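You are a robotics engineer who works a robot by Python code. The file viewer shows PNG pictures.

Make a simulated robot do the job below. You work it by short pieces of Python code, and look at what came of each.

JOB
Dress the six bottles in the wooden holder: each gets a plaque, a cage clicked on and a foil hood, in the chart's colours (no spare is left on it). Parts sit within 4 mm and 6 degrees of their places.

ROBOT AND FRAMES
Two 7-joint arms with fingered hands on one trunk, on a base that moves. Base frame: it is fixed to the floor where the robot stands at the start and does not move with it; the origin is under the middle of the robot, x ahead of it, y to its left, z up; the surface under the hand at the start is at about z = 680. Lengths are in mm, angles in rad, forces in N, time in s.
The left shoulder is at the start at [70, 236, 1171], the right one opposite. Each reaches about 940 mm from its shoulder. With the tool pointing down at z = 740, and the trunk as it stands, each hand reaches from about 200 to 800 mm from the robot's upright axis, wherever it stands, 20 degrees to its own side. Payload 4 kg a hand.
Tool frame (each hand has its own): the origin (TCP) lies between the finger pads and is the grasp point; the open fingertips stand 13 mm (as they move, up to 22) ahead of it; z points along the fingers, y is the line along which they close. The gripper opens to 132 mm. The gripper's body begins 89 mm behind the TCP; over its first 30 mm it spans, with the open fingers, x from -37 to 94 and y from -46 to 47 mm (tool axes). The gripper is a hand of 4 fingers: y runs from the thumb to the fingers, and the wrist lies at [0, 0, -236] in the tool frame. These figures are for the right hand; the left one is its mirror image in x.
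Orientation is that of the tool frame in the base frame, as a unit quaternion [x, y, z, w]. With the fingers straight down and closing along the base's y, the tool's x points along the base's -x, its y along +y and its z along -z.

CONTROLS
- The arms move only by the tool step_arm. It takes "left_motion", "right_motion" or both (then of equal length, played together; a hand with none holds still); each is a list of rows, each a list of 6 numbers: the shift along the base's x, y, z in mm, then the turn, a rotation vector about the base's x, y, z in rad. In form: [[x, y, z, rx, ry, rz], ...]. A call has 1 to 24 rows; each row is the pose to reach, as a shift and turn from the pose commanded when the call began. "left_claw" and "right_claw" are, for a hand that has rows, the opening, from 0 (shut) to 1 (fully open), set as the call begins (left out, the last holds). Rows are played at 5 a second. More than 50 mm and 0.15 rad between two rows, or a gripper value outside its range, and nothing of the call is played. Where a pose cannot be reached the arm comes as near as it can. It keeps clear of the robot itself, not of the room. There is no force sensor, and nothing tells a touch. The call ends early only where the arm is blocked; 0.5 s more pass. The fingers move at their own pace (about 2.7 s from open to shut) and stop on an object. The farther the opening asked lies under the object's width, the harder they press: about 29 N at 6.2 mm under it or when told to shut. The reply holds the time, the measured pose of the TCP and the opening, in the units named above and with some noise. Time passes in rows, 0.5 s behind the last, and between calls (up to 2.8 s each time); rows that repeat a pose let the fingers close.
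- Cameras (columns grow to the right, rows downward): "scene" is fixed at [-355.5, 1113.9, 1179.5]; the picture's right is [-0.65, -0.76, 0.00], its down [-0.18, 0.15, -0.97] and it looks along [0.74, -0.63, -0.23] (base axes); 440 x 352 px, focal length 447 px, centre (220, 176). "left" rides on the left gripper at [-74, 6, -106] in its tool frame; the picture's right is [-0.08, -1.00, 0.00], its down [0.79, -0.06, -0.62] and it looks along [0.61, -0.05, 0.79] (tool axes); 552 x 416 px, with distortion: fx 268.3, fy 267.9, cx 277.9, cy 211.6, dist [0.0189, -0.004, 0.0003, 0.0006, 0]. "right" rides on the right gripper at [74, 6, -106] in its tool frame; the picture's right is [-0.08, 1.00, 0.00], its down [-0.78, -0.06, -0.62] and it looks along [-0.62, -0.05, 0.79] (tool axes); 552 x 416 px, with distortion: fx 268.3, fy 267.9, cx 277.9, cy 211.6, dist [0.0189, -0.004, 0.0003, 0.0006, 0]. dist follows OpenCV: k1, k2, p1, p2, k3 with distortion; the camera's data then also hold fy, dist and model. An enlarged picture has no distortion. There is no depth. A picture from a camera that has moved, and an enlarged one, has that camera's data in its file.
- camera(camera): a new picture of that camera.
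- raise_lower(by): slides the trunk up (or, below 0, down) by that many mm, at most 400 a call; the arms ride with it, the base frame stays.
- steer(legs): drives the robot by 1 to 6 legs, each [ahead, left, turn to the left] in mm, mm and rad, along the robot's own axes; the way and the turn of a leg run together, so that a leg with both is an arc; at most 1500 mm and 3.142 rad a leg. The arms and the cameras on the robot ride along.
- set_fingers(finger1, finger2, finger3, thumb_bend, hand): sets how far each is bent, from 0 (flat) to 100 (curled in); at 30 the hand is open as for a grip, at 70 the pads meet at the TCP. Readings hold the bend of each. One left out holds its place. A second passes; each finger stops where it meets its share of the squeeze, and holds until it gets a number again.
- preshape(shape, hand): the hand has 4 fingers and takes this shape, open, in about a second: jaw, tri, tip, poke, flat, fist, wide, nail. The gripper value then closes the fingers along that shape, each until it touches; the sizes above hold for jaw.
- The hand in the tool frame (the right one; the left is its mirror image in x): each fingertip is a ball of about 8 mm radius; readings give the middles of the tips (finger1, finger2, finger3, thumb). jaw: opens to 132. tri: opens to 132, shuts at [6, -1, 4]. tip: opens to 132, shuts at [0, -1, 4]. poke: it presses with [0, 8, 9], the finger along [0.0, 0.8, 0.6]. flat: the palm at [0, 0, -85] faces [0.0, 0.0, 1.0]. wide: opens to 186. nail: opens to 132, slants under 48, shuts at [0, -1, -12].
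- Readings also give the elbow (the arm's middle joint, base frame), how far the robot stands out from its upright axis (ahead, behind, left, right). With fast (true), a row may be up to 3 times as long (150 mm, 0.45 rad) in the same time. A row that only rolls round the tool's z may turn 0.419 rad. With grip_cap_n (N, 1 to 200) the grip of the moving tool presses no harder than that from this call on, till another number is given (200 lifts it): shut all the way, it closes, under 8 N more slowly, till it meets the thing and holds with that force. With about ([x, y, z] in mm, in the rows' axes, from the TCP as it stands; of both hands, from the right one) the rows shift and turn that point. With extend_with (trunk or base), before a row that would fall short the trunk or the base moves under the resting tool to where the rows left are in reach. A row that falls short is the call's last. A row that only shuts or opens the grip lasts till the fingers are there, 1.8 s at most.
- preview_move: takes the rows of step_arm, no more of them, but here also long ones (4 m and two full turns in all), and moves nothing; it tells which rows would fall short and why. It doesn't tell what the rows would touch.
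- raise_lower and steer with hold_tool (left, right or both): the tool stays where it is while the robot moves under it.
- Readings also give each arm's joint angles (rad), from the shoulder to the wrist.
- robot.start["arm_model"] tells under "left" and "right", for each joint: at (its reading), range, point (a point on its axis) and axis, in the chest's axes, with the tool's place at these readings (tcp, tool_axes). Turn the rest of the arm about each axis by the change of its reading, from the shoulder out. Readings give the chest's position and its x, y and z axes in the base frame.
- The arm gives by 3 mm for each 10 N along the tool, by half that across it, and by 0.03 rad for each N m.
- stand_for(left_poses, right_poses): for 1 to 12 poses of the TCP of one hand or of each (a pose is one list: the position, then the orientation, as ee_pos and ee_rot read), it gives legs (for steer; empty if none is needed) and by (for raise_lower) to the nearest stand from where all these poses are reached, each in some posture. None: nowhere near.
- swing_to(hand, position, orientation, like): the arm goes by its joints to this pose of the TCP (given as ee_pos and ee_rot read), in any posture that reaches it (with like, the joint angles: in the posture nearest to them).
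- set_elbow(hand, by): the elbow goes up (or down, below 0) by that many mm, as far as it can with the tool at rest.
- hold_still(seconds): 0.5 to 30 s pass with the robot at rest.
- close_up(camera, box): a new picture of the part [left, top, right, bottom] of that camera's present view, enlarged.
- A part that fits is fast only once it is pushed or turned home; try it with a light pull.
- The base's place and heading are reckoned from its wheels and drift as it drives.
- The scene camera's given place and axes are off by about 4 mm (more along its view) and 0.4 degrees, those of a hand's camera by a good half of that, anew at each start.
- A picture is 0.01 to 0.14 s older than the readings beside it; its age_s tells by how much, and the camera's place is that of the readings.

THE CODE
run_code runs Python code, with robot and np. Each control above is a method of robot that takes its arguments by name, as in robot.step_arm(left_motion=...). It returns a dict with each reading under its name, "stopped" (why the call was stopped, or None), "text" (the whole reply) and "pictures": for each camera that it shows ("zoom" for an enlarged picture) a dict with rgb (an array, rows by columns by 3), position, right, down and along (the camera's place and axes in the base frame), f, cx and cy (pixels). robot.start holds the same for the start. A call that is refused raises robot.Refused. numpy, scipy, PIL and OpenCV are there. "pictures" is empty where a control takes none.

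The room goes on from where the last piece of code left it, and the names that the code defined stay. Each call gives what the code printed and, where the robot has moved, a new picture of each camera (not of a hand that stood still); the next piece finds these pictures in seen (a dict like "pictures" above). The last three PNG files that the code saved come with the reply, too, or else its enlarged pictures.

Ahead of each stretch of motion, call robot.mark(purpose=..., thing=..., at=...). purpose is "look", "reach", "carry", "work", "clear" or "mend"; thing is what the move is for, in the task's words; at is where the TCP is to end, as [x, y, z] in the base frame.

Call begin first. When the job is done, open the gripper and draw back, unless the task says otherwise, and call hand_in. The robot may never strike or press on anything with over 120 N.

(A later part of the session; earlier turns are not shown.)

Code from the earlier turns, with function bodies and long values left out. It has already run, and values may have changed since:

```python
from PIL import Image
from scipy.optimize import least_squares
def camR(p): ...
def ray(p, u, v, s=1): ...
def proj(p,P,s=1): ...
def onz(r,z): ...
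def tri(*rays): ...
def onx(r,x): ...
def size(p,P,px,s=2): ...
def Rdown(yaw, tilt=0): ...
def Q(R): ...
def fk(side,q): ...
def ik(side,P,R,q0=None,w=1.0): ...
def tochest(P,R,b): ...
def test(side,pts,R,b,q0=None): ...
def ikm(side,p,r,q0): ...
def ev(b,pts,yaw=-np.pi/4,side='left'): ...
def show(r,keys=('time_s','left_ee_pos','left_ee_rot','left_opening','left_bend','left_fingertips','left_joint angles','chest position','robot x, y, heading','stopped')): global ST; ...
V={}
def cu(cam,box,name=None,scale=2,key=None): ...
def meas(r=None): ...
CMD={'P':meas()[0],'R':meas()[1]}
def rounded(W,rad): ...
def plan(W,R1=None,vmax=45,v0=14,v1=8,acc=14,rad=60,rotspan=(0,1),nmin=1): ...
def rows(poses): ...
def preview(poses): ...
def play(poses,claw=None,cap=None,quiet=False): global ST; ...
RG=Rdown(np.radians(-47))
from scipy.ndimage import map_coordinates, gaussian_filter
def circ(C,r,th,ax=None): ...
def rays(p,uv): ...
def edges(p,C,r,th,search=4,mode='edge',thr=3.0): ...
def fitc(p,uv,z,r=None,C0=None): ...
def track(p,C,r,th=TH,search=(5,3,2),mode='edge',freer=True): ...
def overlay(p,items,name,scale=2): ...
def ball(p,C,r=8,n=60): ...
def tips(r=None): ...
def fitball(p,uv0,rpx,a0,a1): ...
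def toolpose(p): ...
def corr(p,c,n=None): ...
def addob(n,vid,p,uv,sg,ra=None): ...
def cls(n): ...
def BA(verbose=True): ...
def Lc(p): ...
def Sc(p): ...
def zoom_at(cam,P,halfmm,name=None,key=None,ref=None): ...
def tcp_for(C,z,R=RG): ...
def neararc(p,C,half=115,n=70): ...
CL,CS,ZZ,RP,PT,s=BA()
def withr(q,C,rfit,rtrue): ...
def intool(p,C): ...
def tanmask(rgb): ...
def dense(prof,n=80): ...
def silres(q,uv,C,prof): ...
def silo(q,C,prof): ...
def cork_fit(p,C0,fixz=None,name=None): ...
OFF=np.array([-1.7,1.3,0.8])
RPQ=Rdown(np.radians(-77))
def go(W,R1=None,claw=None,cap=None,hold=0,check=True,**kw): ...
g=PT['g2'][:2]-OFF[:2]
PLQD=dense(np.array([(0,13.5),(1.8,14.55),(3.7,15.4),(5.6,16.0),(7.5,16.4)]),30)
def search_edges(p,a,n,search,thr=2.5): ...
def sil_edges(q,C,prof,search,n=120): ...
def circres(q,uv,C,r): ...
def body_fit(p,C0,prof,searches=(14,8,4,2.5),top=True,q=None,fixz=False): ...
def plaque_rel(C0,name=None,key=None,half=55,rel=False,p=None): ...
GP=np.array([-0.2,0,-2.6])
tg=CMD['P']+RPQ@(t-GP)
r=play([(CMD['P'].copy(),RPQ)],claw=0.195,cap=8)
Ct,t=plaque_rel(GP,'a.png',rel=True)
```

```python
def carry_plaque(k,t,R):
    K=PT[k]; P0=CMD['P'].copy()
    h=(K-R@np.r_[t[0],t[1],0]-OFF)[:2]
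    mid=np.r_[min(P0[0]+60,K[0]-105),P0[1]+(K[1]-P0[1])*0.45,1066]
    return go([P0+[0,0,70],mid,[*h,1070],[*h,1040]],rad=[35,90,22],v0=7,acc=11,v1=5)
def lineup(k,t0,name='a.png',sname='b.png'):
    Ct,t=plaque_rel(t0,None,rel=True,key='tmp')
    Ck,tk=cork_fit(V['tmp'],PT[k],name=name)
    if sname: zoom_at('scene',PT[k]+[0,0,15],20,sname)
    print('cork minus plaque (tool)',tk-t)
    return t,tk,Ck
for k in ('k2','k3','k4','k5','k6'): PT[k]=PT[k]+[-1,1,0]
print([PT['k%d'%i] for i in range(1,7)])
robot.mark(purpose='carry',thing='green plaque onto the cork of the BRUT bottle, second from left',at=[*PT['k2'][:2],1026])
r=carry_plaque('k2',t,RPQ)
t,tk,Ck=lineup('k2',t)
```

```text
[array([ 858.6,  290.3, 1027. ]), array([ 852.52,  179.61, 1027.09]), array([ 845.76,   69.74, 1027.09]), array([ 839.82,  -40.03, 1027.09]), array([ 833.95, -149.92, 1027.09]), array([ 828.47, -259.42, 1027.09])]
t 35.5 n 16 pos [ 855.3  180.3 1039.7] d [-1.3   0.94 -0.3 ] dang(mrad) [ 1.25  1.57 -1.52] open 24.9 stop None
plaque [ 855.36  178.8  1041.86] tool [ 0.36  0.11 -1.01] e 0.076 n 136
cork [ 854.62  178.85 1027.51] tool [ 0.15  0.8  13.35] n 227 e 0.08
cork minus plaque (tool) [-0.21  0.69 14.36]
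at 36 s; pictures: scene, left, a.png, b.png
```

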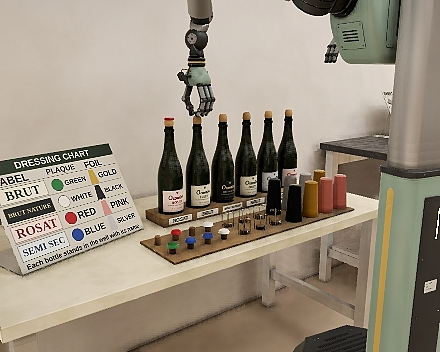

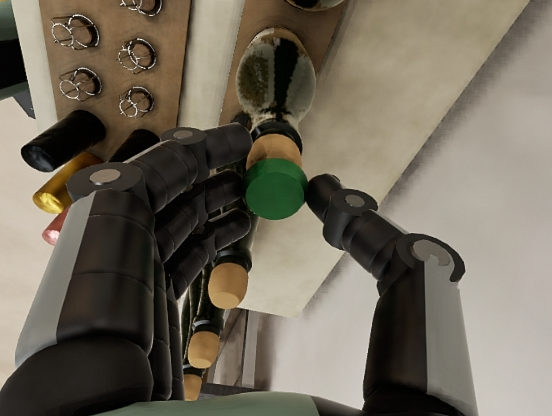

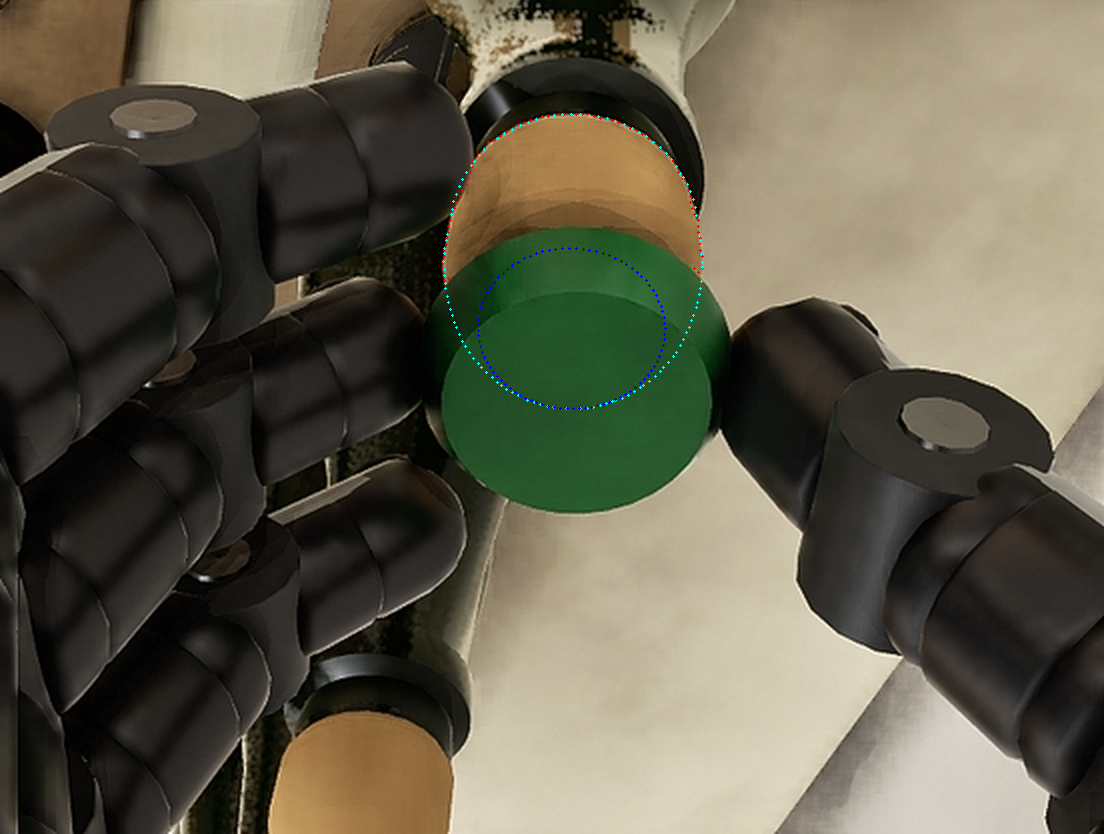

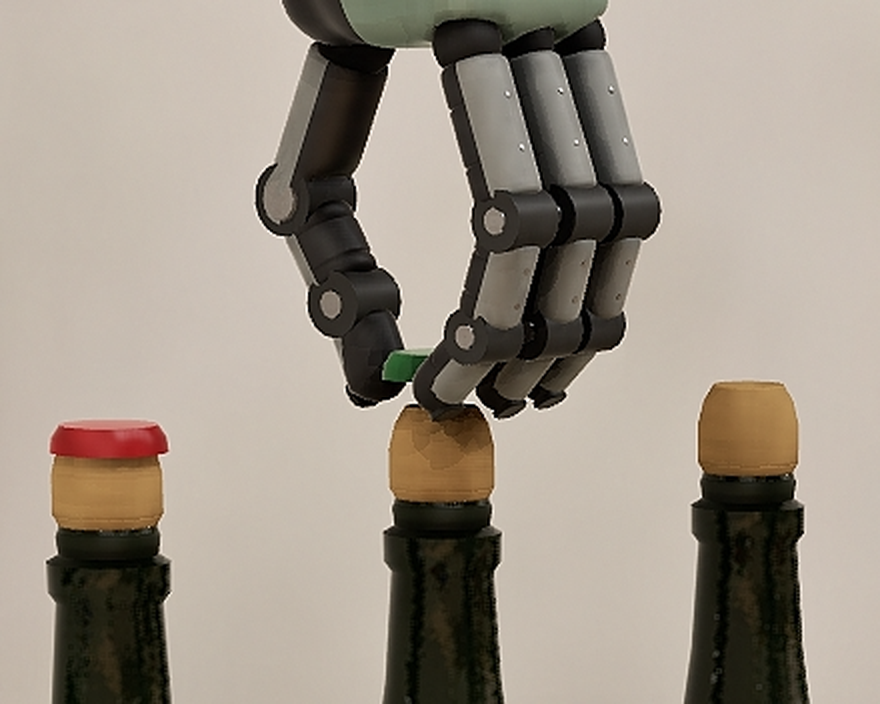

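```python
def set_plaque(k,t,tk,R):
    d=tk-t; r=play(plan([CMD['P']+R@np.r_[d[0],d[1],d[2]-0.9]],v0=8,v1=3,acc=3))
    t,tk,Ck=lineup(k,t,'a.png',None); d=tk-t
    assert np.hypot(d[0],d[1])<2.0 and d[2]<3.2, 'not seated'
    PT[k]=np.r_[Ck[:2],1027]
def release_to(what,nxt,nwhat,R=None):
    P0=CMD['P'].copy()
    robot.mark(purpose='clear',thing=what,at=[P0[0],P0[1],1062])
    play([(P0,CMD['R'].copy())],claw=0.36)
    g=PT[nxt][:2]-OFF[:2]
    robot.mark(purpose='reach',thing=nwhat,at=[*PT[nxt][:2],713])
    mid=[min(g[0]+70,P0[0]-105),P0[1]+(g[1]-P0[1])*0.55,1060]
    go([P0+[0,0,42],mid,[*g,810],[*g,734]],R,rad=[18,90,50],v0=12,v1=6,rotspan=(0.15,0.8))
    return plaque_rel(PT[nxt],'b.png',key='tmp2')
set_plaque('k2',t,tk,RPQ)
Ct,t=release_to('green plaque on the BRUT bottle','w2','white plaque on the tray')
q=zoom_at('scene',PT['k2'],20,'c.png')
```

```text
t 36.7 n 3 pos [ 854.2  181.  1028.5] d [-1.68  1.58  1.96] dang(mrad) [ 2.81  0.32 -1.52] open 25.8 stop None
plaque [ 853.95  179.7  1030.26] tool [ 0.34  0.26 -1.65] e 0.044 n 129
cork [ 853.47  178.56 1026.85] tool [1.35 0.98 1.77] n 186 e 0.06
cork minus plaque (tool) [1.01 0.72 3.42]
Traceback (most recent call last):
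  File "code38", line 16, in <module>
    set_plaque('k2',t,tk,RPQ)
    ~~~~~~~~~~^^^^^^^^^^^^^^^
  File "code38", line 5, in set_plaque
    assert np.hypot(d[0],d[1])<2.0 and d[2]<3.2, 'not seated'
           ^^^^^^^^^^^^^^^^^^^^^^^^^^^^^^^^^^^^
AssertionError: not seated
at 37 s; pictures: scene, left, a.png
```

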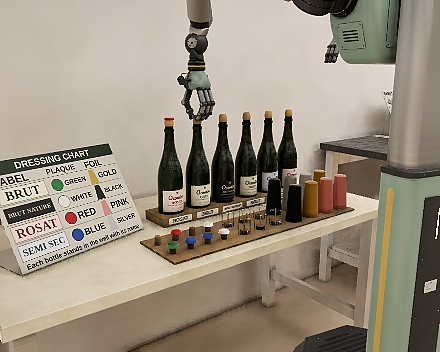

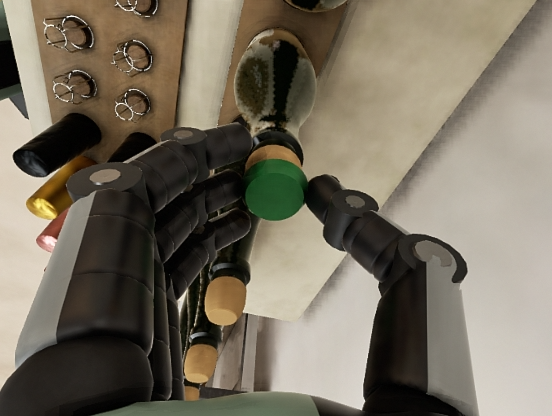

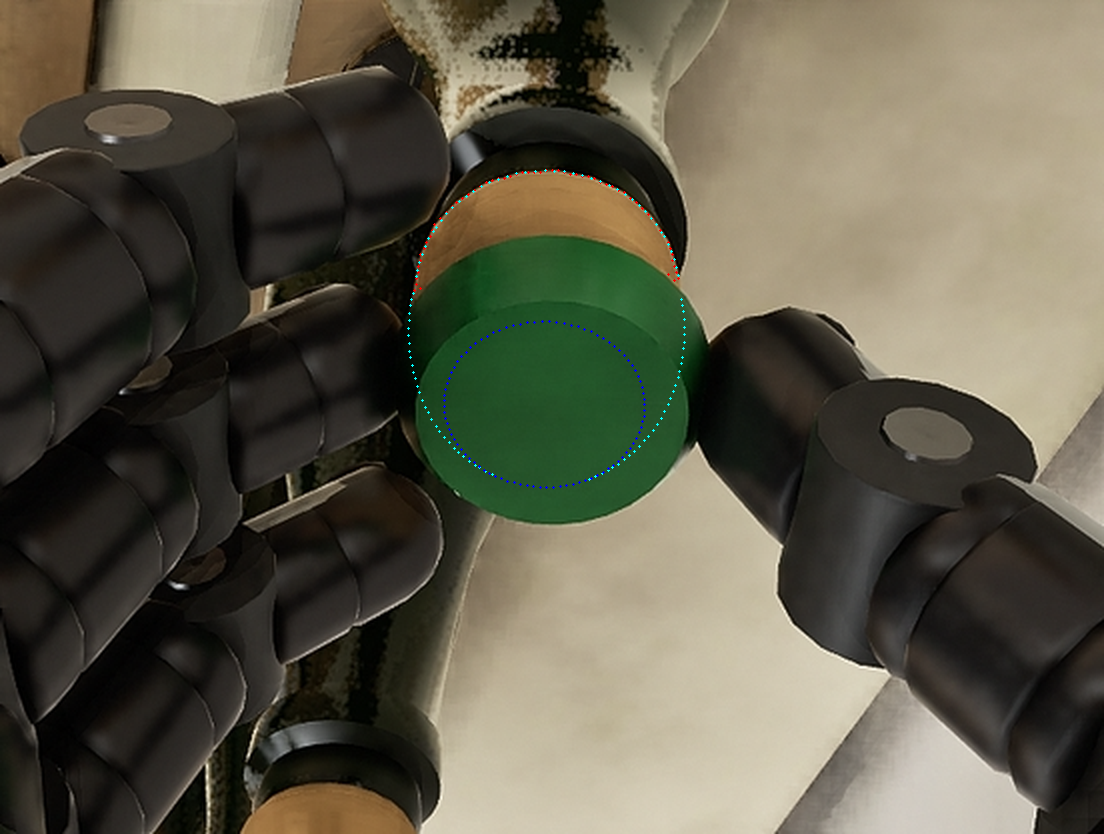

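```python
q=zoom_at('scene',(PT['k1']+PT['k2'])/2,20,None,key='S8')
im=Image.fromarray(q['rgb']).crop((80,130,360,260)).resize((1120,520),Image.LANCZOS); im.save('a.png')
print(proj(Sc(q),PT['k1'])*4-[320,520],proj(Sc(q),PT['k2'])*4-[320,520])
```

```text
[[225.93 208.7 ]] [[889.45 162.09]]
at 37 s; pictures: a.png
```

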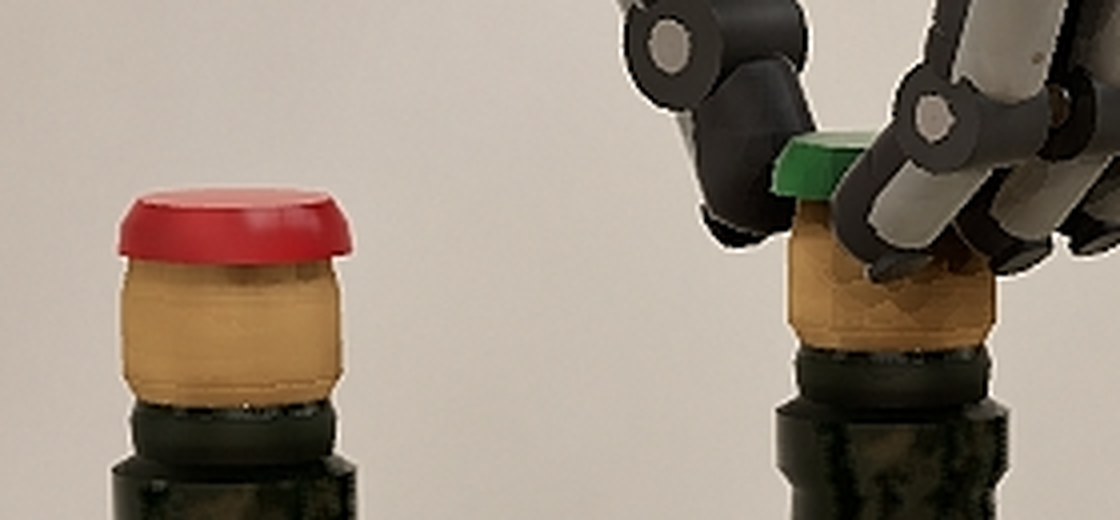

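```python
r=play([(CMD['P']+RPQ@np.array([1.0,0.7,0.2]),RPQ)])
t,tk,Ck=lineup('k2',[0.3,0.2,-1.6],'a.png',None); d=tk-t
assert np.hypot(d[0],d[1])<1.3 and d[2]<3.3
PT['k2']=np.array([854.0,178.7,1027])
Ct,t=release_to('green plaque on the BRUT bottle','w2','white plaque on the tray')
q=zoom_at('scene',PT['k2'],20,'c.png')
```

```text
t 37.2 n 1 pos [ 853.   180.4 1026. ] d [-2.42  2.11 -0.34] dang(mrad) [ 2.81  0.32 -1.52] open 25.6 stop None
plaque [ 852.58  179.46 1027.69] tool [ 0.37  0.7  -1.45] e 0.058 n 133
cork [ 852.97  179.05 1025.33] tool [0.86 0.42 0.91] n 185 e 0.06
cork minus plaque (tool) [ 0.49 -0.28  2.36]
t 39.1 n 1 pos [ 853.1  180.3 1026.1] d [-2.32  2.01 -0.24] dang(mrad) [ 2.81  0.32 -1.52] open 48.2 stop None
left hand would fall short: row 10, 11, 12, 13, 14 (row 10: joint 1 at its end (1 is at the shoulder); short by 11.0 mm and 0.0 rad; another posture of the arm reaches the last pose; with extend_with the robot looks for a place from which the rows are in reach)
left fingertips at the last pose, as now bent (base frame): [[636.0, 294.0, 730.0], [641.0, 271.0, 730.0], [646.0, 249.0, 730.0], [704.0, 286.0, 732.0]]
Traceback (most recent call last):
  File "code40", line 6, in <module>
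    Ct,t=release_to('green plaque on the BRUT bottle','w2','white plaque on the tray')
         ~~~~~~~~~~^^^^^^^^^^^^^^^^^^^^^^^^^^^^^^^^^^^^^^^^^^^^^^^^^^^^^^^^^^^^^^^^^^^
  File "code38", line 14, in release_to
    go([P0+[0,0,42],mid,[*g,810],[*g,734]],R,rad=[18,90,50],v0=12,v1=6,rotspan=(0.15,0.8))
    ~~^^^^^^^^^^^^^^^^^^^^^^^^^^^^^^^^^^^^^^^^^^^^^^^^^^^^^^^^^^^^^^^^^^^^^^^^^^^^^^^^^^^^
  File "code35", line 8, in go
    if not t.startswith('every row'): print(t); raise RuntimeError('not in reach')
                                                ^^^^^^^^^^^^^^^^^^^^^^^^^^^^^^^^^^
RuntimeError: not in reach
at 39 s; pictures: scene, left, a.png
```

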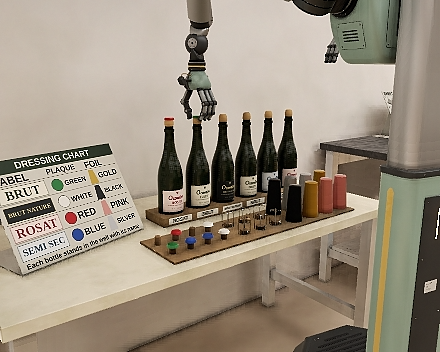

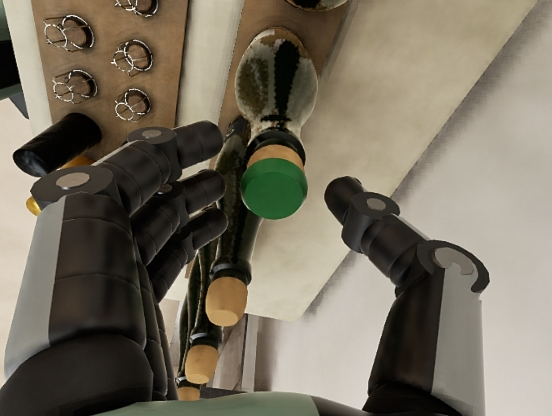

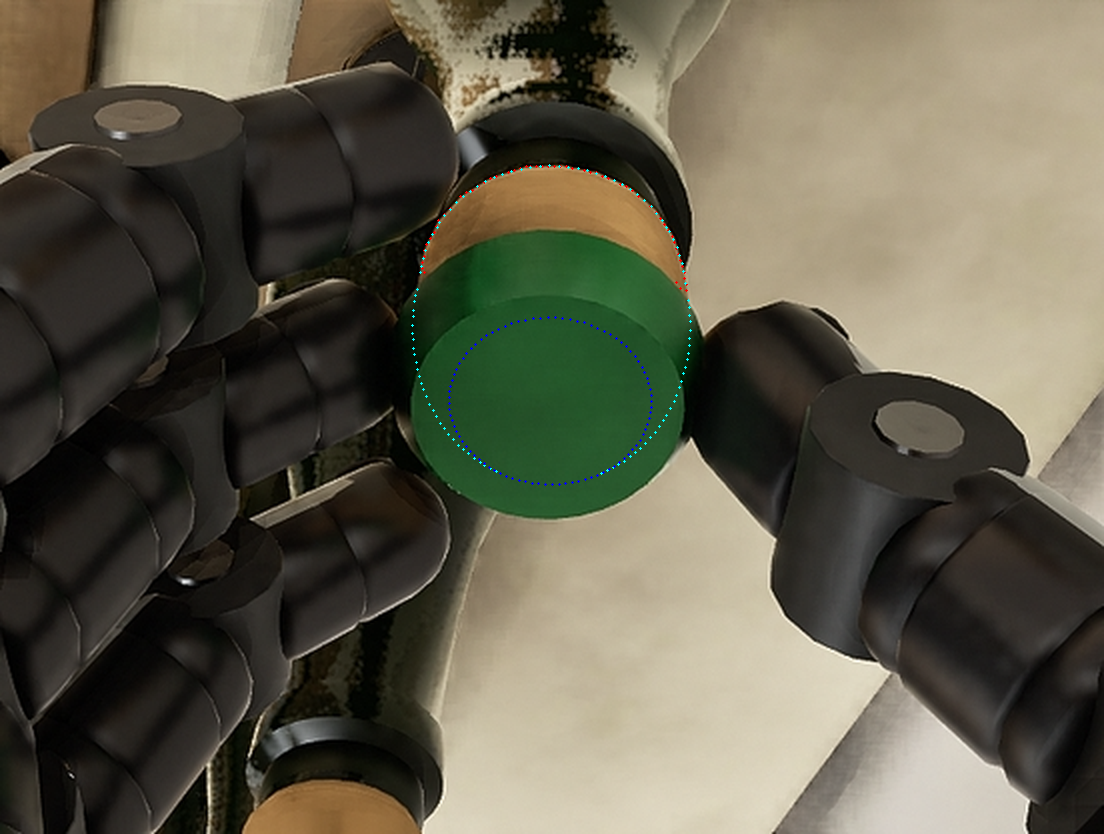

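```python
print(ST['left_joint angles'],ST['left_elbow'])
P0=CMD['P'].copy()
for nxt in ('w2','w1'):
  g=PT[nxt][:2]-OFF[:2]
  for mid,rad in [([745,235,1060],90),([750,200,1050],120),([750,260,1050],120),([750,300,1050],120)]:
    ps=plan([P0+[0,0,36],mid,[*g,800],[*g,734]],None,rad=[18,rad,50],v0=12,v1=6)
    print(nxt,mid,len(ps),preview(ps)[:150])
```

```text
[-0.901, 2.232, 0.435, 1.871, -0.915, 0.215, -0.295] [665.3, 330.2, 1501.7]
w2 [745, 235, 1060] 14 left hand would fall short: row 10, 11, 12, 13, 14 (row 10: joint 1 at its end (1 is at the shoulder); short by 14.0 mm and 0.0 rad; another posture o
w2 [750, 200, 1050] 14 left hand would fall short: row 10, 11, 12, 13, 14 (row 10: joint 1 at its end (1 is at the shoulder); short by 22.0 mm and 0.0 rad; another posture o
w2 [750, 260, 1050] 14 left hand would fall short: row 10, 11, 12, 13, 14 (row 10: joint 1 at its end (1 is at the shoulder); short by 13.0 mm and 0.0 rad; another posture o
w2 [750, 300, 1050] 14 every row is in reach
left fingertips at the last pose, as now bent (base frame): [[636.0, 294.0, 730.0], [641.0, 271.0, 730.0], [646.0, 249.0, 730.0]
w1 [745, 235, 1060] 15 every row is in reach
left fingertips at the last pose, as now bent (base frame): [[556.0, 297.0, 730.0], [561.0, 274.0, 730.0], [566.0, 252.0, 730.0]
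w1 [750, 200, 1050] 14 every row is in reach
left fingertips at the last pose, as now bent (base frame): [[556.0, 297.0, 730.0], [561.0, 274.0, 730.0], [566.0, 252.0, 730.0]
w1 [750, 260, 1050] 15 every row is in reach
left fingertips at the last pose, as now bent (base frame): [[556.0, 297.0, 730.0], [561.0, 274.0, 730.0], [566.0, 252.0, 730.0]
w1 [750, 300, 1050] 15 every row is in reach
left fingertips at the last pose, as now bent (base frame): [[556.0, 297.0, 730.0], [561.0, 274.0, 730.0], [566.0, 252.0, 730.0]
at 39 s; pictures: scene
```

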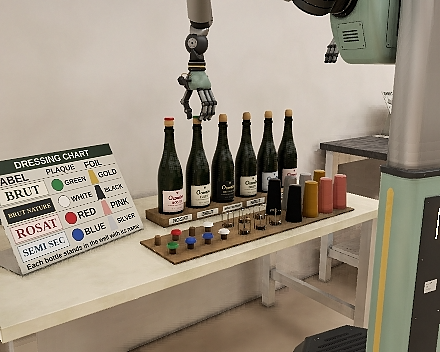

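```python
def cyc(K0,pn,k):
    g=PT[pn]; K=PT[k]
    return [[K0[0],K0[1],1062],[min(g[0]+70,K0[0]-105),K0[1]+(g[1]-K0[1])*0.55,1055],[g[0],g[1],810],[g[0],g[1],712],[g[0],g[1],790],[min(g[0]+60,K[0]-105),g[1]+(K[1]-g[1])*0.45,1060],[K[0],K[1],1066],[K[0],K[1],1026]]
def pv(seq,K0=None):
    K0=CMD['P'] if K0 is None else K0; W=[]
    for pn,k in seq: W+=cyc(K0,pn,k); K0=PT[k]
    return robot.preview_move(left_motion=rows([(np.array(w,float),CMD['R']) for w in W]))['text'].split('\n')[0][:260]
for seq in [[('w1','k3')],[('w1','k3'),('g1','k4')],[('w1','k3'),('g1','k4'),('b2','k5')],[('w1','k3'),('g1','k4'),('r2','k6')],[('g1','k4')],[('r2','k6')],[('b1','k5')],[('b2','k5')],[('w1','k6')],[('g1','k6')]]:
    print(seq,pv(seq))
```

```text
[('w1', 'k3')] left hand would fall short: row 6 (row 6: joint 4 at its end (1 is at the shoulder); short by 47.0 mm and 0.0 rad; another posture of the arm reaches the last pose; with extend_with the robot looks for a place from which the rows are in reach)
[('w1', 'k3'), ('g1', 'k4')] left hand would fall short: row 6, 15, 16 (row 6: joint 4 at its end (1 is at the shoulder); short by 47.0 mm and 0.0 rad; another posture of the arm reaches the last pose; with extend_with the robot looks for a place from which the rows are in reach)
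Traceback (most recent call last):
  File "code42", line 10, in <module>
    print(seq,pv(seq))
              ~~^^^^^
  File "code42", line 8, in pv
    return robot.preview_move(left_motion=rows([(np.array(w,float),CMD['R']) for w in W]))['text'].split('\n')[0][:260]
           ~~~~~~~~~~~~~~~~~~^^^^^^^^^^^^^^^^^^^^^^^^^^^^^^^^^^^^^^^^^^^^^^^^^^^^^^^^^^^^^
Refused: row 23 goes too far
at 39 s; pictures: scene
```

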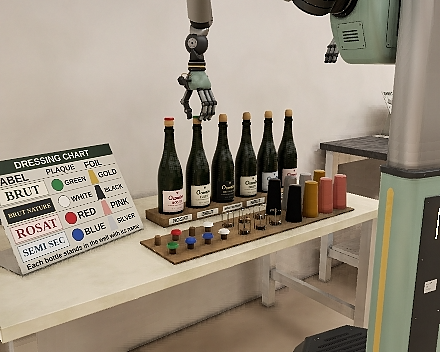

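```python
def cyc(K0,pn,k):
    g=PT[pn]; K=PT[k]
    return [[K0[0],K0[1],1062],[K0[0]-108,K0[1]+(g[1]-K0[1])*0.45,1055],[g[0],g[1],810],[g[0],g[1],712],[g[0],g[1],790],[K[0]-112,g[1]+(K[1]-g[1])*0.55,1060],[K[0],K[1],1066],[K[0],K[1],1026]]
for seq in [[('w1','k3')],[('w1','k3'),('g1','k4')],[('w1','k3'),('b2','k5')],[('g1','k4')],[('r2','k6')],[('b1','k5')],[('b2','k5')],[('w1','k6')],[('g1','k6')]]:
    print(seq,pv(seq))
```

```text
[('w1', 'k3')] every row is in reach
[('w1', 'k3'), ('g1', 'k4')] left hand would fall short: row 10, 11, 12 (row 10: joint 3, 5 at its end (1 is at the shoulder); short by 6.0 mm and 0.0 rad; another posture of the arm reaches the last pose; with extend_with the robot looks for a place from which the rows are in reach)
[('w1', 'k3'), ('b2', 'k5')] every row is in reach
[('g1', 'k4')] left hand would fall short: row 7, 8 (row 7: joint 1, 2 at its end (1 is at the shoulder); short by 9.0 mm and 0.0 rad; another posture of the arm reaches the last pose; with extend_with the robot looks for a place from which the rows are in reach)
[('r2', 'k6')] every row is in reach
[('b1', 'k5')] every row is in reach
[('b2', 'k5')] every row is in reach
[('w1', 'k6')] every row is in reach
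[('g1', 'k6')] every row is in reach
at 39 s; pictures: scene
```

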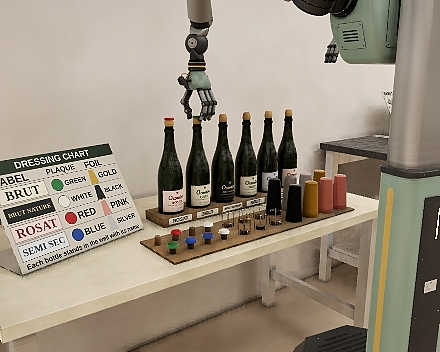

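```python
def first_ok(cands,R1=None,after=None,**kw):
    for W,rad in cands:
        ps=plan(W,R1,rad=rad,**kw)
        t=preview(ps+([(np.array(a,float),ps[-1][1]) for a in after] if after else []))
        if t.startswith('every row'): return ps
        print('no:',np.round(W[1]),t[:110])
    raise RuntimeError('no path')
def to_part(G,zh,R=None,zc=1062,claw=None,ztop=None):
    P0=CMD['P'].copy(); g=np.array(G[:2])-OFF[:2]; c=[]
    for f,dx,z in [(0.45,108,-5),(0.25,108,-8),(0.1,115,-10),(0.65,108,-5),(0.9,100,-5),(-0.1,108,-8)]:
        c.append(([[P0[0],P0[1],zc+4],[P0[0]-dx,P0[1]+(g[1]-P0[1])*f,zc+z],[*g,ztop or zh+75],[*g,zh]],[18,90,50]))
    r=play(first_ok(c,R,v0=12,v1=6,rotspan=(0.15,0.8)),claw=claw); print(r['left_joint angles'],r['chest position']); return r
robot.mark(purpose='reach',thing='white plaque on the tray',at=[*PT['w1'][:2],713])
to_part(PT['w1'],734)
Ct,t=plaque_rel(PT['w1'],'b.png',key='tmp2')
q=zoom_at('scene',PT['k2'],20,'c.png')
```

```text
t 42.5 n 15 pos [594.2 281.5 736.5] d [0.31 1.37 2.5 ] dang(mrad) [ 1.25  1.57 -1.52] open 48.5 stop None
[-0.391, 1.26, -0.614, 1.826, -0.606, -0.501, -1.072] [291.6, -91.9, 1383.9]
plaque [592.38 280.7  715.35] tool [ 1.36  1.62 21.81] e 0.044 n 155
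at 43 s; pictures: scene, left, b.png, c.png
```

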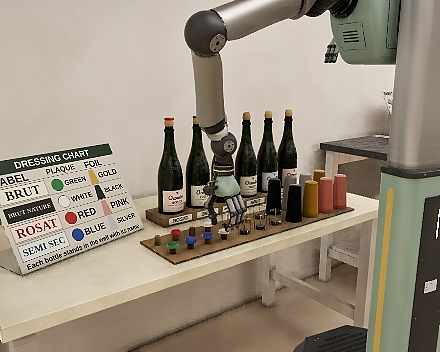

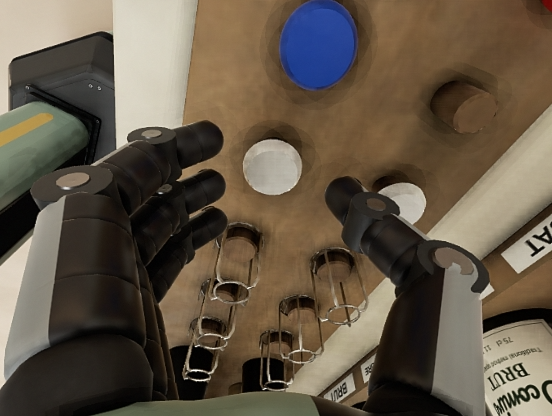

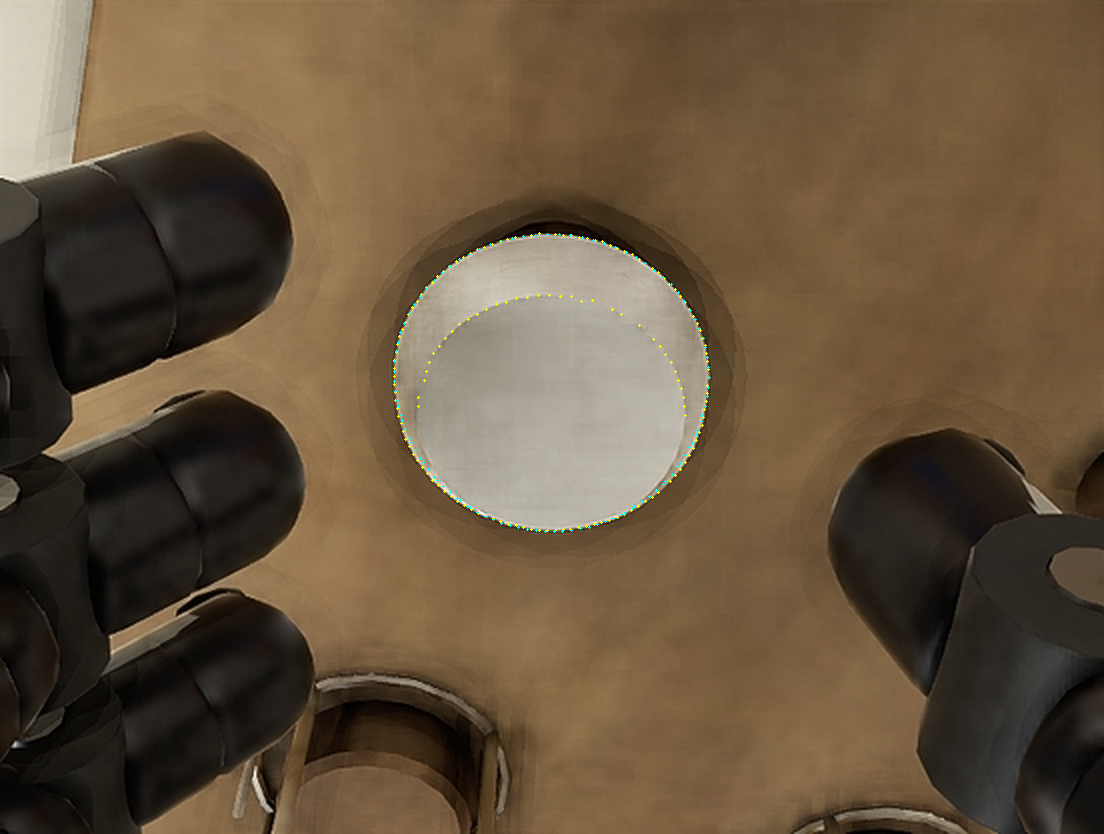

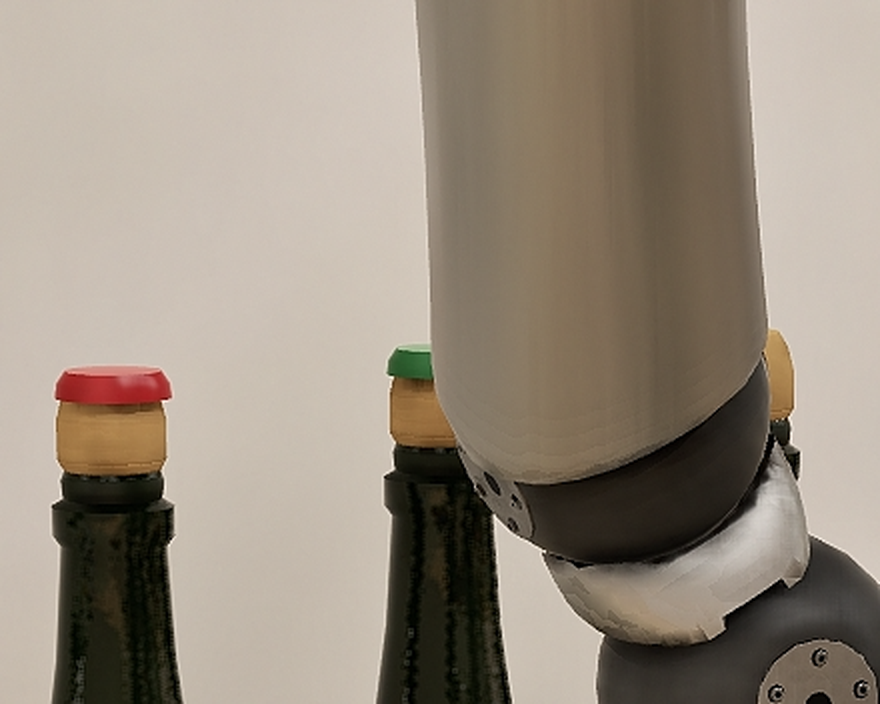

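```python
cu('left',[185,215,385,400],None,key='L8cages')
def pick_plaque(t):
    R=CMD['R']; r=play(plan([CMD['P']+R@(t-GP)],v0=10,v1=4,acc=5))
    Ct,t=plaque_rel(GP,None,rel=True)
    P=CMD['P'].copy(); e=t-np.array([-0.2,0,-1.9])
    assert abs(e[0])<3 and abs(e[1])<3 and abs(e[2])<3
    if abs(e[0])>1.0 or abs(e[2])>1.1:
        P=P+R@np.array([e[0],e[1],e[2]]); r=play([(P,R)]*3,claw=0.195,cap=8)
    else: r=play([(P,R)],claw=0.195,cap=8)
    print(r['left_fingertips'])
    Ct,t=plaque_rel(GP+[0,1,0.5],'c.png',rel=True)
    assert abs(t[0])<2.6 and -4.5<t[2]<0.5 and 22<r['left_opening']<32
    return t
def carry(k,t,zc=1068,zh=1040,lift=70,R=None,zl=None):
    K=PT[k]; P0=CMD['P'].copy(); R1=CMD['R'] if R is None else R
    h=(K-R1@np.r_[t[0],t[1],0]-OFF)[:2]; c=[]
    for f,dx in [(0.55,112),(0.75,112),(0.92,112),(0.35,112),(0.75,95)]:
        c.append(([P0+[0,0,lift],[K[0]-dx,P0[1]+(K[1]-P0[1])*f,zc-3],[*h,zc+2],[*h,zh]],[35,90,22]))
    r=play(first_ok(c,R,v0=7,acc=11,v1=5,rotspan=(0.25,0.8))); print(r['left_joint angles'],r['chest position']); return r
t=pick_plaque(t)
robot.mark(purpose='carry',thing='white plaque onto the cork of the BRUT NATURE bottle',at=[*PT['k3'][:2],1026])
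carry('k3',[t[0],0.2])
t,tk,Ck=lineup('k3',[t[0],0.2,-1.3])
```

```text
t 43.8 n 4 pos [590.6 281.4 710.5] d [-2.06  3.16  0.91] dang(mrad) [ 0.    0.   -1.52] open 48.5 stop None
plaque [591.75 279.71 713.79] tool [-0.46 -1.72 -3.38] e 0.045 n 148
t 44.8 n 3 pos [591.1 281.8 713. ] d [-3.17  2.92  1.94] dang(mrad) [ 0.    0.   -1.52] open 30.5 stop None
[[-23.0, 22.0, 5.1], [-0.4, 22.6, 5.3], [23.6, 21.8, 4.8], [0.3, -23.9, 2.6]]
plaque [591.64 281.18 713.55] tool [ 0.51 -0.52 -1.6 ] e 0.046 n 144
t 49.7 n 17 pos [ 846.9   69.7 1040.4] d [-0.64  0.72  0.4 ] dang(mrad) [ 1.25  1.57 -1.52] open 25.5 stop None
[1.901, 0.86, -2.126, 1.88, -1.222, 0.112, -0.119] [293.1, -91.6, 1384.2]
plaque [ 845.38   67.44 1040.9 ] tool [ 0.95 -0.03 -0.08] e 0.053 n 142
cork [ 848.32   66.8  1026.3 ] tool [ 2.24 -2.75 14.51] n 214 e 0.07
cork minus plaque (tool) [ 1.3  -2.72 14.6 ]
at 50 s; pictures: scene, left, c.png, a.png, b.png
```

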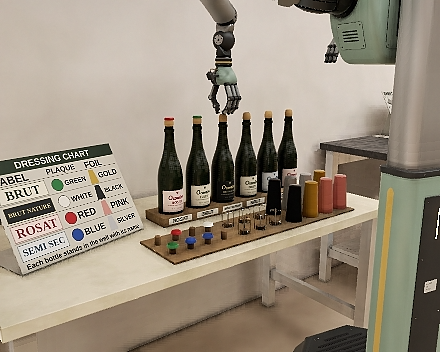

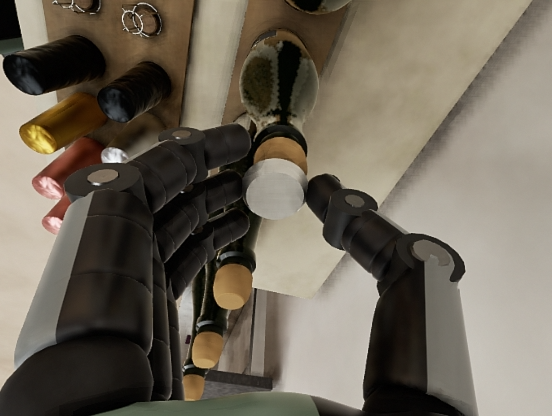

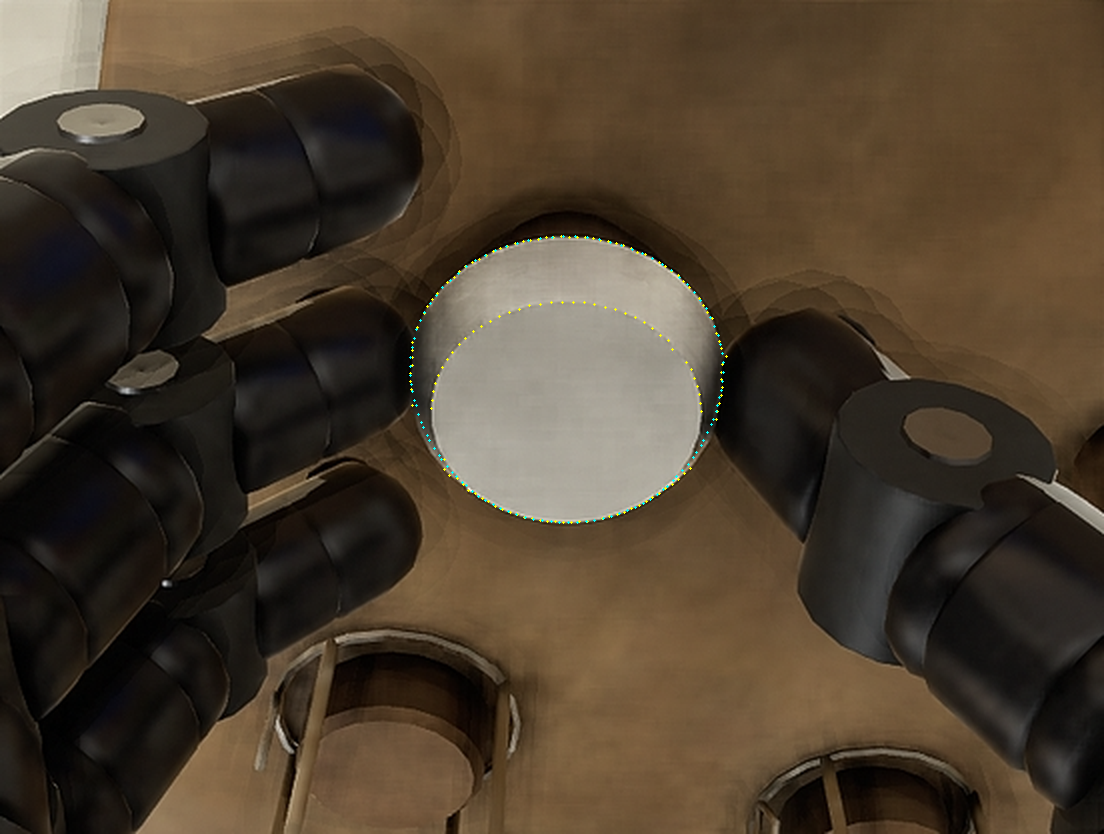

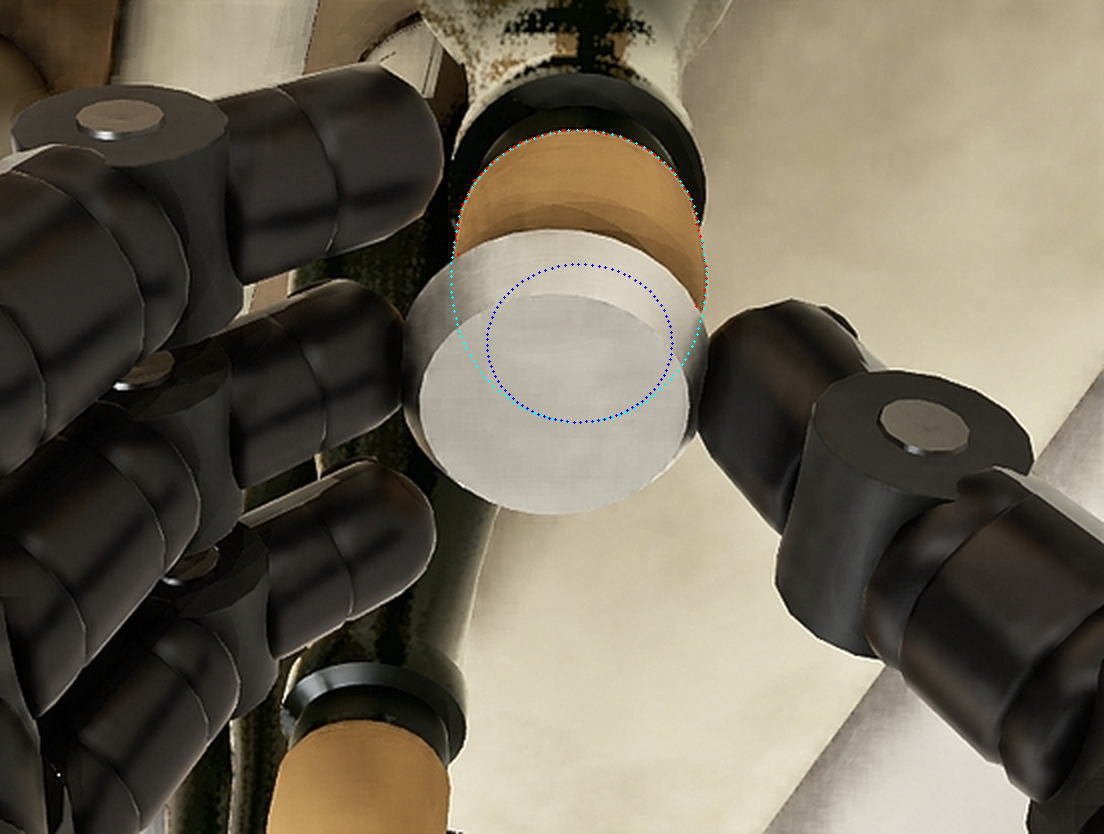

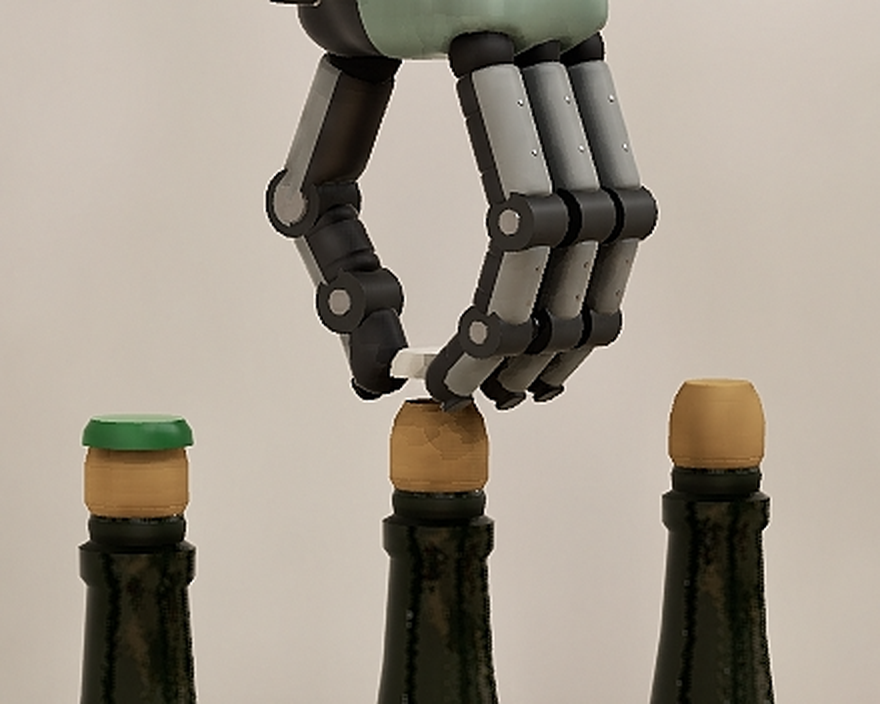

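```python
OFF=np.array([-1.7,1.7,0.9])
def drift(g=0.5):
    return g*(OFF-(meas()[0]-CMD['P']))
def set_plaque(k,t,tk):
    R=CMD['R']; d=tk-t; dv=R@np.r_[d[0],d[1],d[2]-1.6]-drift(); P0=CMD['P'].copy()
    r=play([(P0+dv*[a,a,b],R) for a,b in [(0.9,0.35),(1,0.7),(1,0.92),(1,1)]])
    t,tk,Ck=lineup(k,t,'a.png',None); d=tk-t
    if np.hypot(d[0],d[1])>1.1 or d[2]>3.3:
        assert np.hypot(d[0],d[1])<3 and d[2]<5.5
        r=play([(CMD['P']+R@np.r_[d[0],d[1],max(0,d[2]-2.8)],R)])
        t,tk,Ck=lineup(k,t,'a.png',None); d=tk-t
    assert np.hypot(d[0],d[1])<1.5 and d[2]<3.4, 'not seated'
    return Ck
def release(what,claw=0.36):
    P0=CMD['P'].copy(); robot.mark(purpose='clear',thing=what,at=[P0[0],P0[1],P0[2]+36])
    play([(P0,CMD['R'].copy())],claw=claw)
Ck2=set_plaque('k3',t,tk); PT['k3']=np.r_[(Ck[:2]+Ck2[:2])/2,1027]
release('white plaque on the BRUT NATURE bottle')
PT['g1']
robot.mark(purpose='reach',thing='second green plaque on the tray',at=[*PT['g1'][:2],713])
to_part(PT['g1'],734)
Ct,t=plaque_rel(PT['g1'],'b.png',key='tmp2')
q=zoom_at('scene',PT['k3'],20,'c.png')
```

```text
t 50.9 n 4 pos [ 850.5   68.7 1028. ] d [-0.51  0.86  1.25] dang(mrad) [ 2.81  0.32 -1.52] open 26.1 stop None
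plaque [ 849.84   67.38 1028.19] tool [ 1.07 -0.11  0.05] e 0.063 n 146
cork [ 849.97   66.65 1025.99] tool [ 1.82 -0.07  2.25] n 183 e 0.07
cork minus plaque (tool) [0.75 0.04 2.2 ]
t 52.2 n 1 pos [ 850.5   68.7 1028. ] d [-0.51  0.86  1.25] dang(mrad) [ 2.81  0.32 -1.52] open 47.9 stop None
t 54.6 n 18 pos [ 736.7  257.9 1034.8] d [ 136.87 -201.4   300.8 ] dang(mrad) [ 1.25  1.57 -1.52] open 48.0 stop None
time_s: 54.6
left_ee_pos: [736.7, 257.9, 1034.8]
left_ee_rot: [0.782, -0.623, -0.001, 0.0]
left_opening: 48.0
left_shape: jaw
left_bend: [56.0, 56.0, 56.0, 56.0]
left_fingertips: [[-23.2, 32.2, 5.1], [0.2, 32.1, 5.4], [22.1, 31.3, 5.5], [0.3, -33.3, 4.4]]
left_joint angles: [2.061, 1.573, -2.182, 2.169, -1.471, -0.07, -0.504]
left_elbow: [526.8, 451.3, 1377.7]
left hand out of reach, approached as far as the arm can: row 8 (row 8: joint 3, 5 at its end (1 is at the shoulder); short by 36.0 mm and 0.0 rad)
right_ee_pos: [715.3, -453.0, 1220.3]
right_ee_rot: [0.123, 0.992, -0.001, -0.001]
right_opening: 132.1
right_shape: jaw
right_bend: [30.0, 30.0, 30.0, 30.0]
right_fingertips: [[23.3, 73.8, 5.0], [-0.1, 74.0, 5.2], [-22.6, 74.3, 5.0], [-0.1, -75.1, 4.4]]
right_joint angles: [2.232, 0.747, -2.011, 1.88, -1.463, 0.457, 1.052]
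right_elbow: [464.3, -596.4, 1544.1]
left joints allow a turn about the tool's z of: [2.443, -3.491]
trunk travel left (down, up): [-864.0, 76.0]
robot x, y, heading: [287.7, -91.8, -0.249]
stands out: [556.0, 288.0, 654.0, 529.0]
chest position: [293.3, -90.8, 1383.7]
chest axes: [[0.9699, -0.2436, -0.0029], [0.2436, 0.9699, -0.0007], [0.003, -0.0001, 1.0]]
Traceback (most recent call last):
  File "code46", line 22, in <module>
    to_part(PT['g1'],734)
    ~~~~~~~^^^^^^^^^^^^^^
  File "code44", line 13, in to_part
    r=play(first_ok(c,R,v0=12,v1=6,rotspan=(0.15,0.8)),claw=claw); print(r['left_joint angles'],r['chest position']); return r
  File "code16", line 49, in play
    print(r['text']); raise RuntimeError('move fell short')
                      ^^^^^^^^^^^^^^^^^^^^^^^^^^^^^^^^^^^^^
RuntimeError: move fell short
at 55 s; pictures: scene, left, a.png
```

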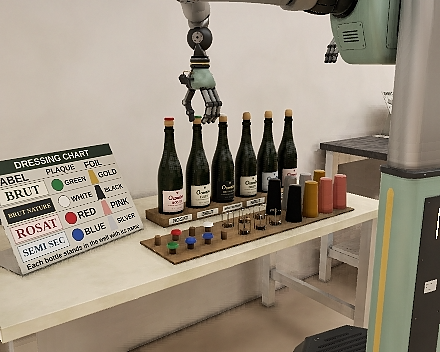

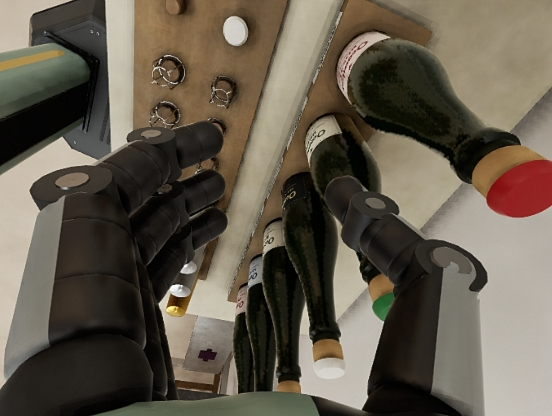

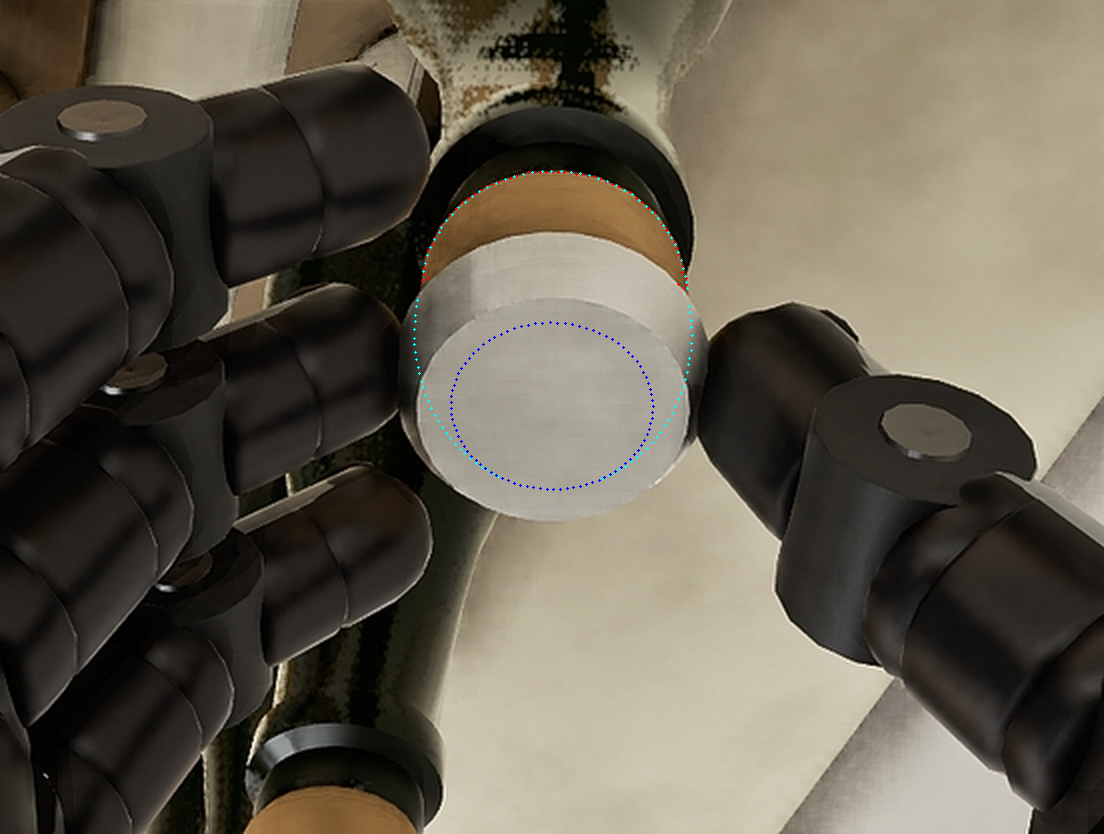

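```python
print(robot.preview_move(left_motion=[[0,0,0,0,0,0]])['text']); print(tips())
CMD['P']=meas()[0]-OFF
for W in ([[690,300,920],[600,459,800],[600,459,734]],[[700,280,930],[600,459,800],[600,459,734]]):
    ps=plan(W,None,rad=[90,50],v0=14,v1=6); print(len(ps),preview(ps))
```

```text
every row is in reach
left fingertips at the last pose, as now bent (base frame): [[699.0, 273.0, 1029.0], [704.0, 250.0, 1029.0], [710.0, 228.0, 1029.0], [769.0, 265.0, 1030.0]]
[[ 700.12  273.32 1029.78]
 [ 705.45  250.54 1029.44]
 [ 711.12  229.37 1029.3 ]
 [ 769.22  265.05 1030.36]]
12 every row is in reach
left fingertips at the last pose, as now bent (base frame): [[561.0, 476.0, 729.0], [566.0, 453.0, 729.0], [571.0, 431.0, 729.0], [630.0, 468.0, 730.0]]
12 every row is in reach
left fingertips at the last pose, as now bent (base frame): [[561.0, 476.0, 729.0], [566.0, 453.0, 729.0], [571.0, 431.0, 729.0], [630.0, 468.0, 730.0]]
at 55 s; pictures: scene
```

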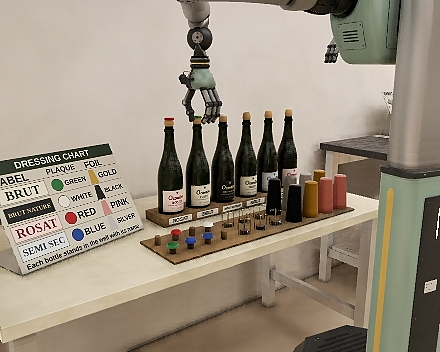

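```python
import re,ast
def truecmd():
    est=[]; ft=np.array(ST['left_fingertips'])@CMD['R'].T
    for s_ in (0,.25,.5,.75):
        tx=robot.preview_move(left_motion=[[-s_,-s_,-s_,0,0,0]])['text']
        F=np.array(ast.literal_eval(tx[tx.index('[['):tx.index(']]')+2])); est.append((F-ft).mean(0)+s_)
    return np.mean(est,0)
tc=truecmd(); print(tc,meas()[0],toolpose(seen['left'])[0] if 'left' in seen else '')
CMD['P']=tc; OFF=np.array([0.,0.3,0.5])
g=PT['g1'][:2]-OFF[:2]
r=go([[700,280,930],[*g,800],[*g,734]],None,rad=[90,50],v0=14,v1=6); print(r['left_joint angles'])
Ct,t=plaque_rel(PT['g1'],'b.png',key='tmp2')
q=zoom_at('scene',PT['k3'],20,'c.png')
```

```text
[ 735.71  257.48 1034.66] [ 736.7  257.9 1034.8] [ 736.15  256.89 1034.64]
t 57.4 n 12 pos [598.2 461.5 734.6] d [0.07 0.8  0.6 ] dang(mrad) [-1.25 -1.57  1.29] open 48.0 stop None
[0.771, 1.454, -2.142, 1.47, -0.201, 0.014, -1.037]
plaque [598.05 458.88 714.55] tool [ 0.52 -0.36 20.67] e 0.041 n 147
at 57 s; pictures: scene, left, b.png, c.png
```

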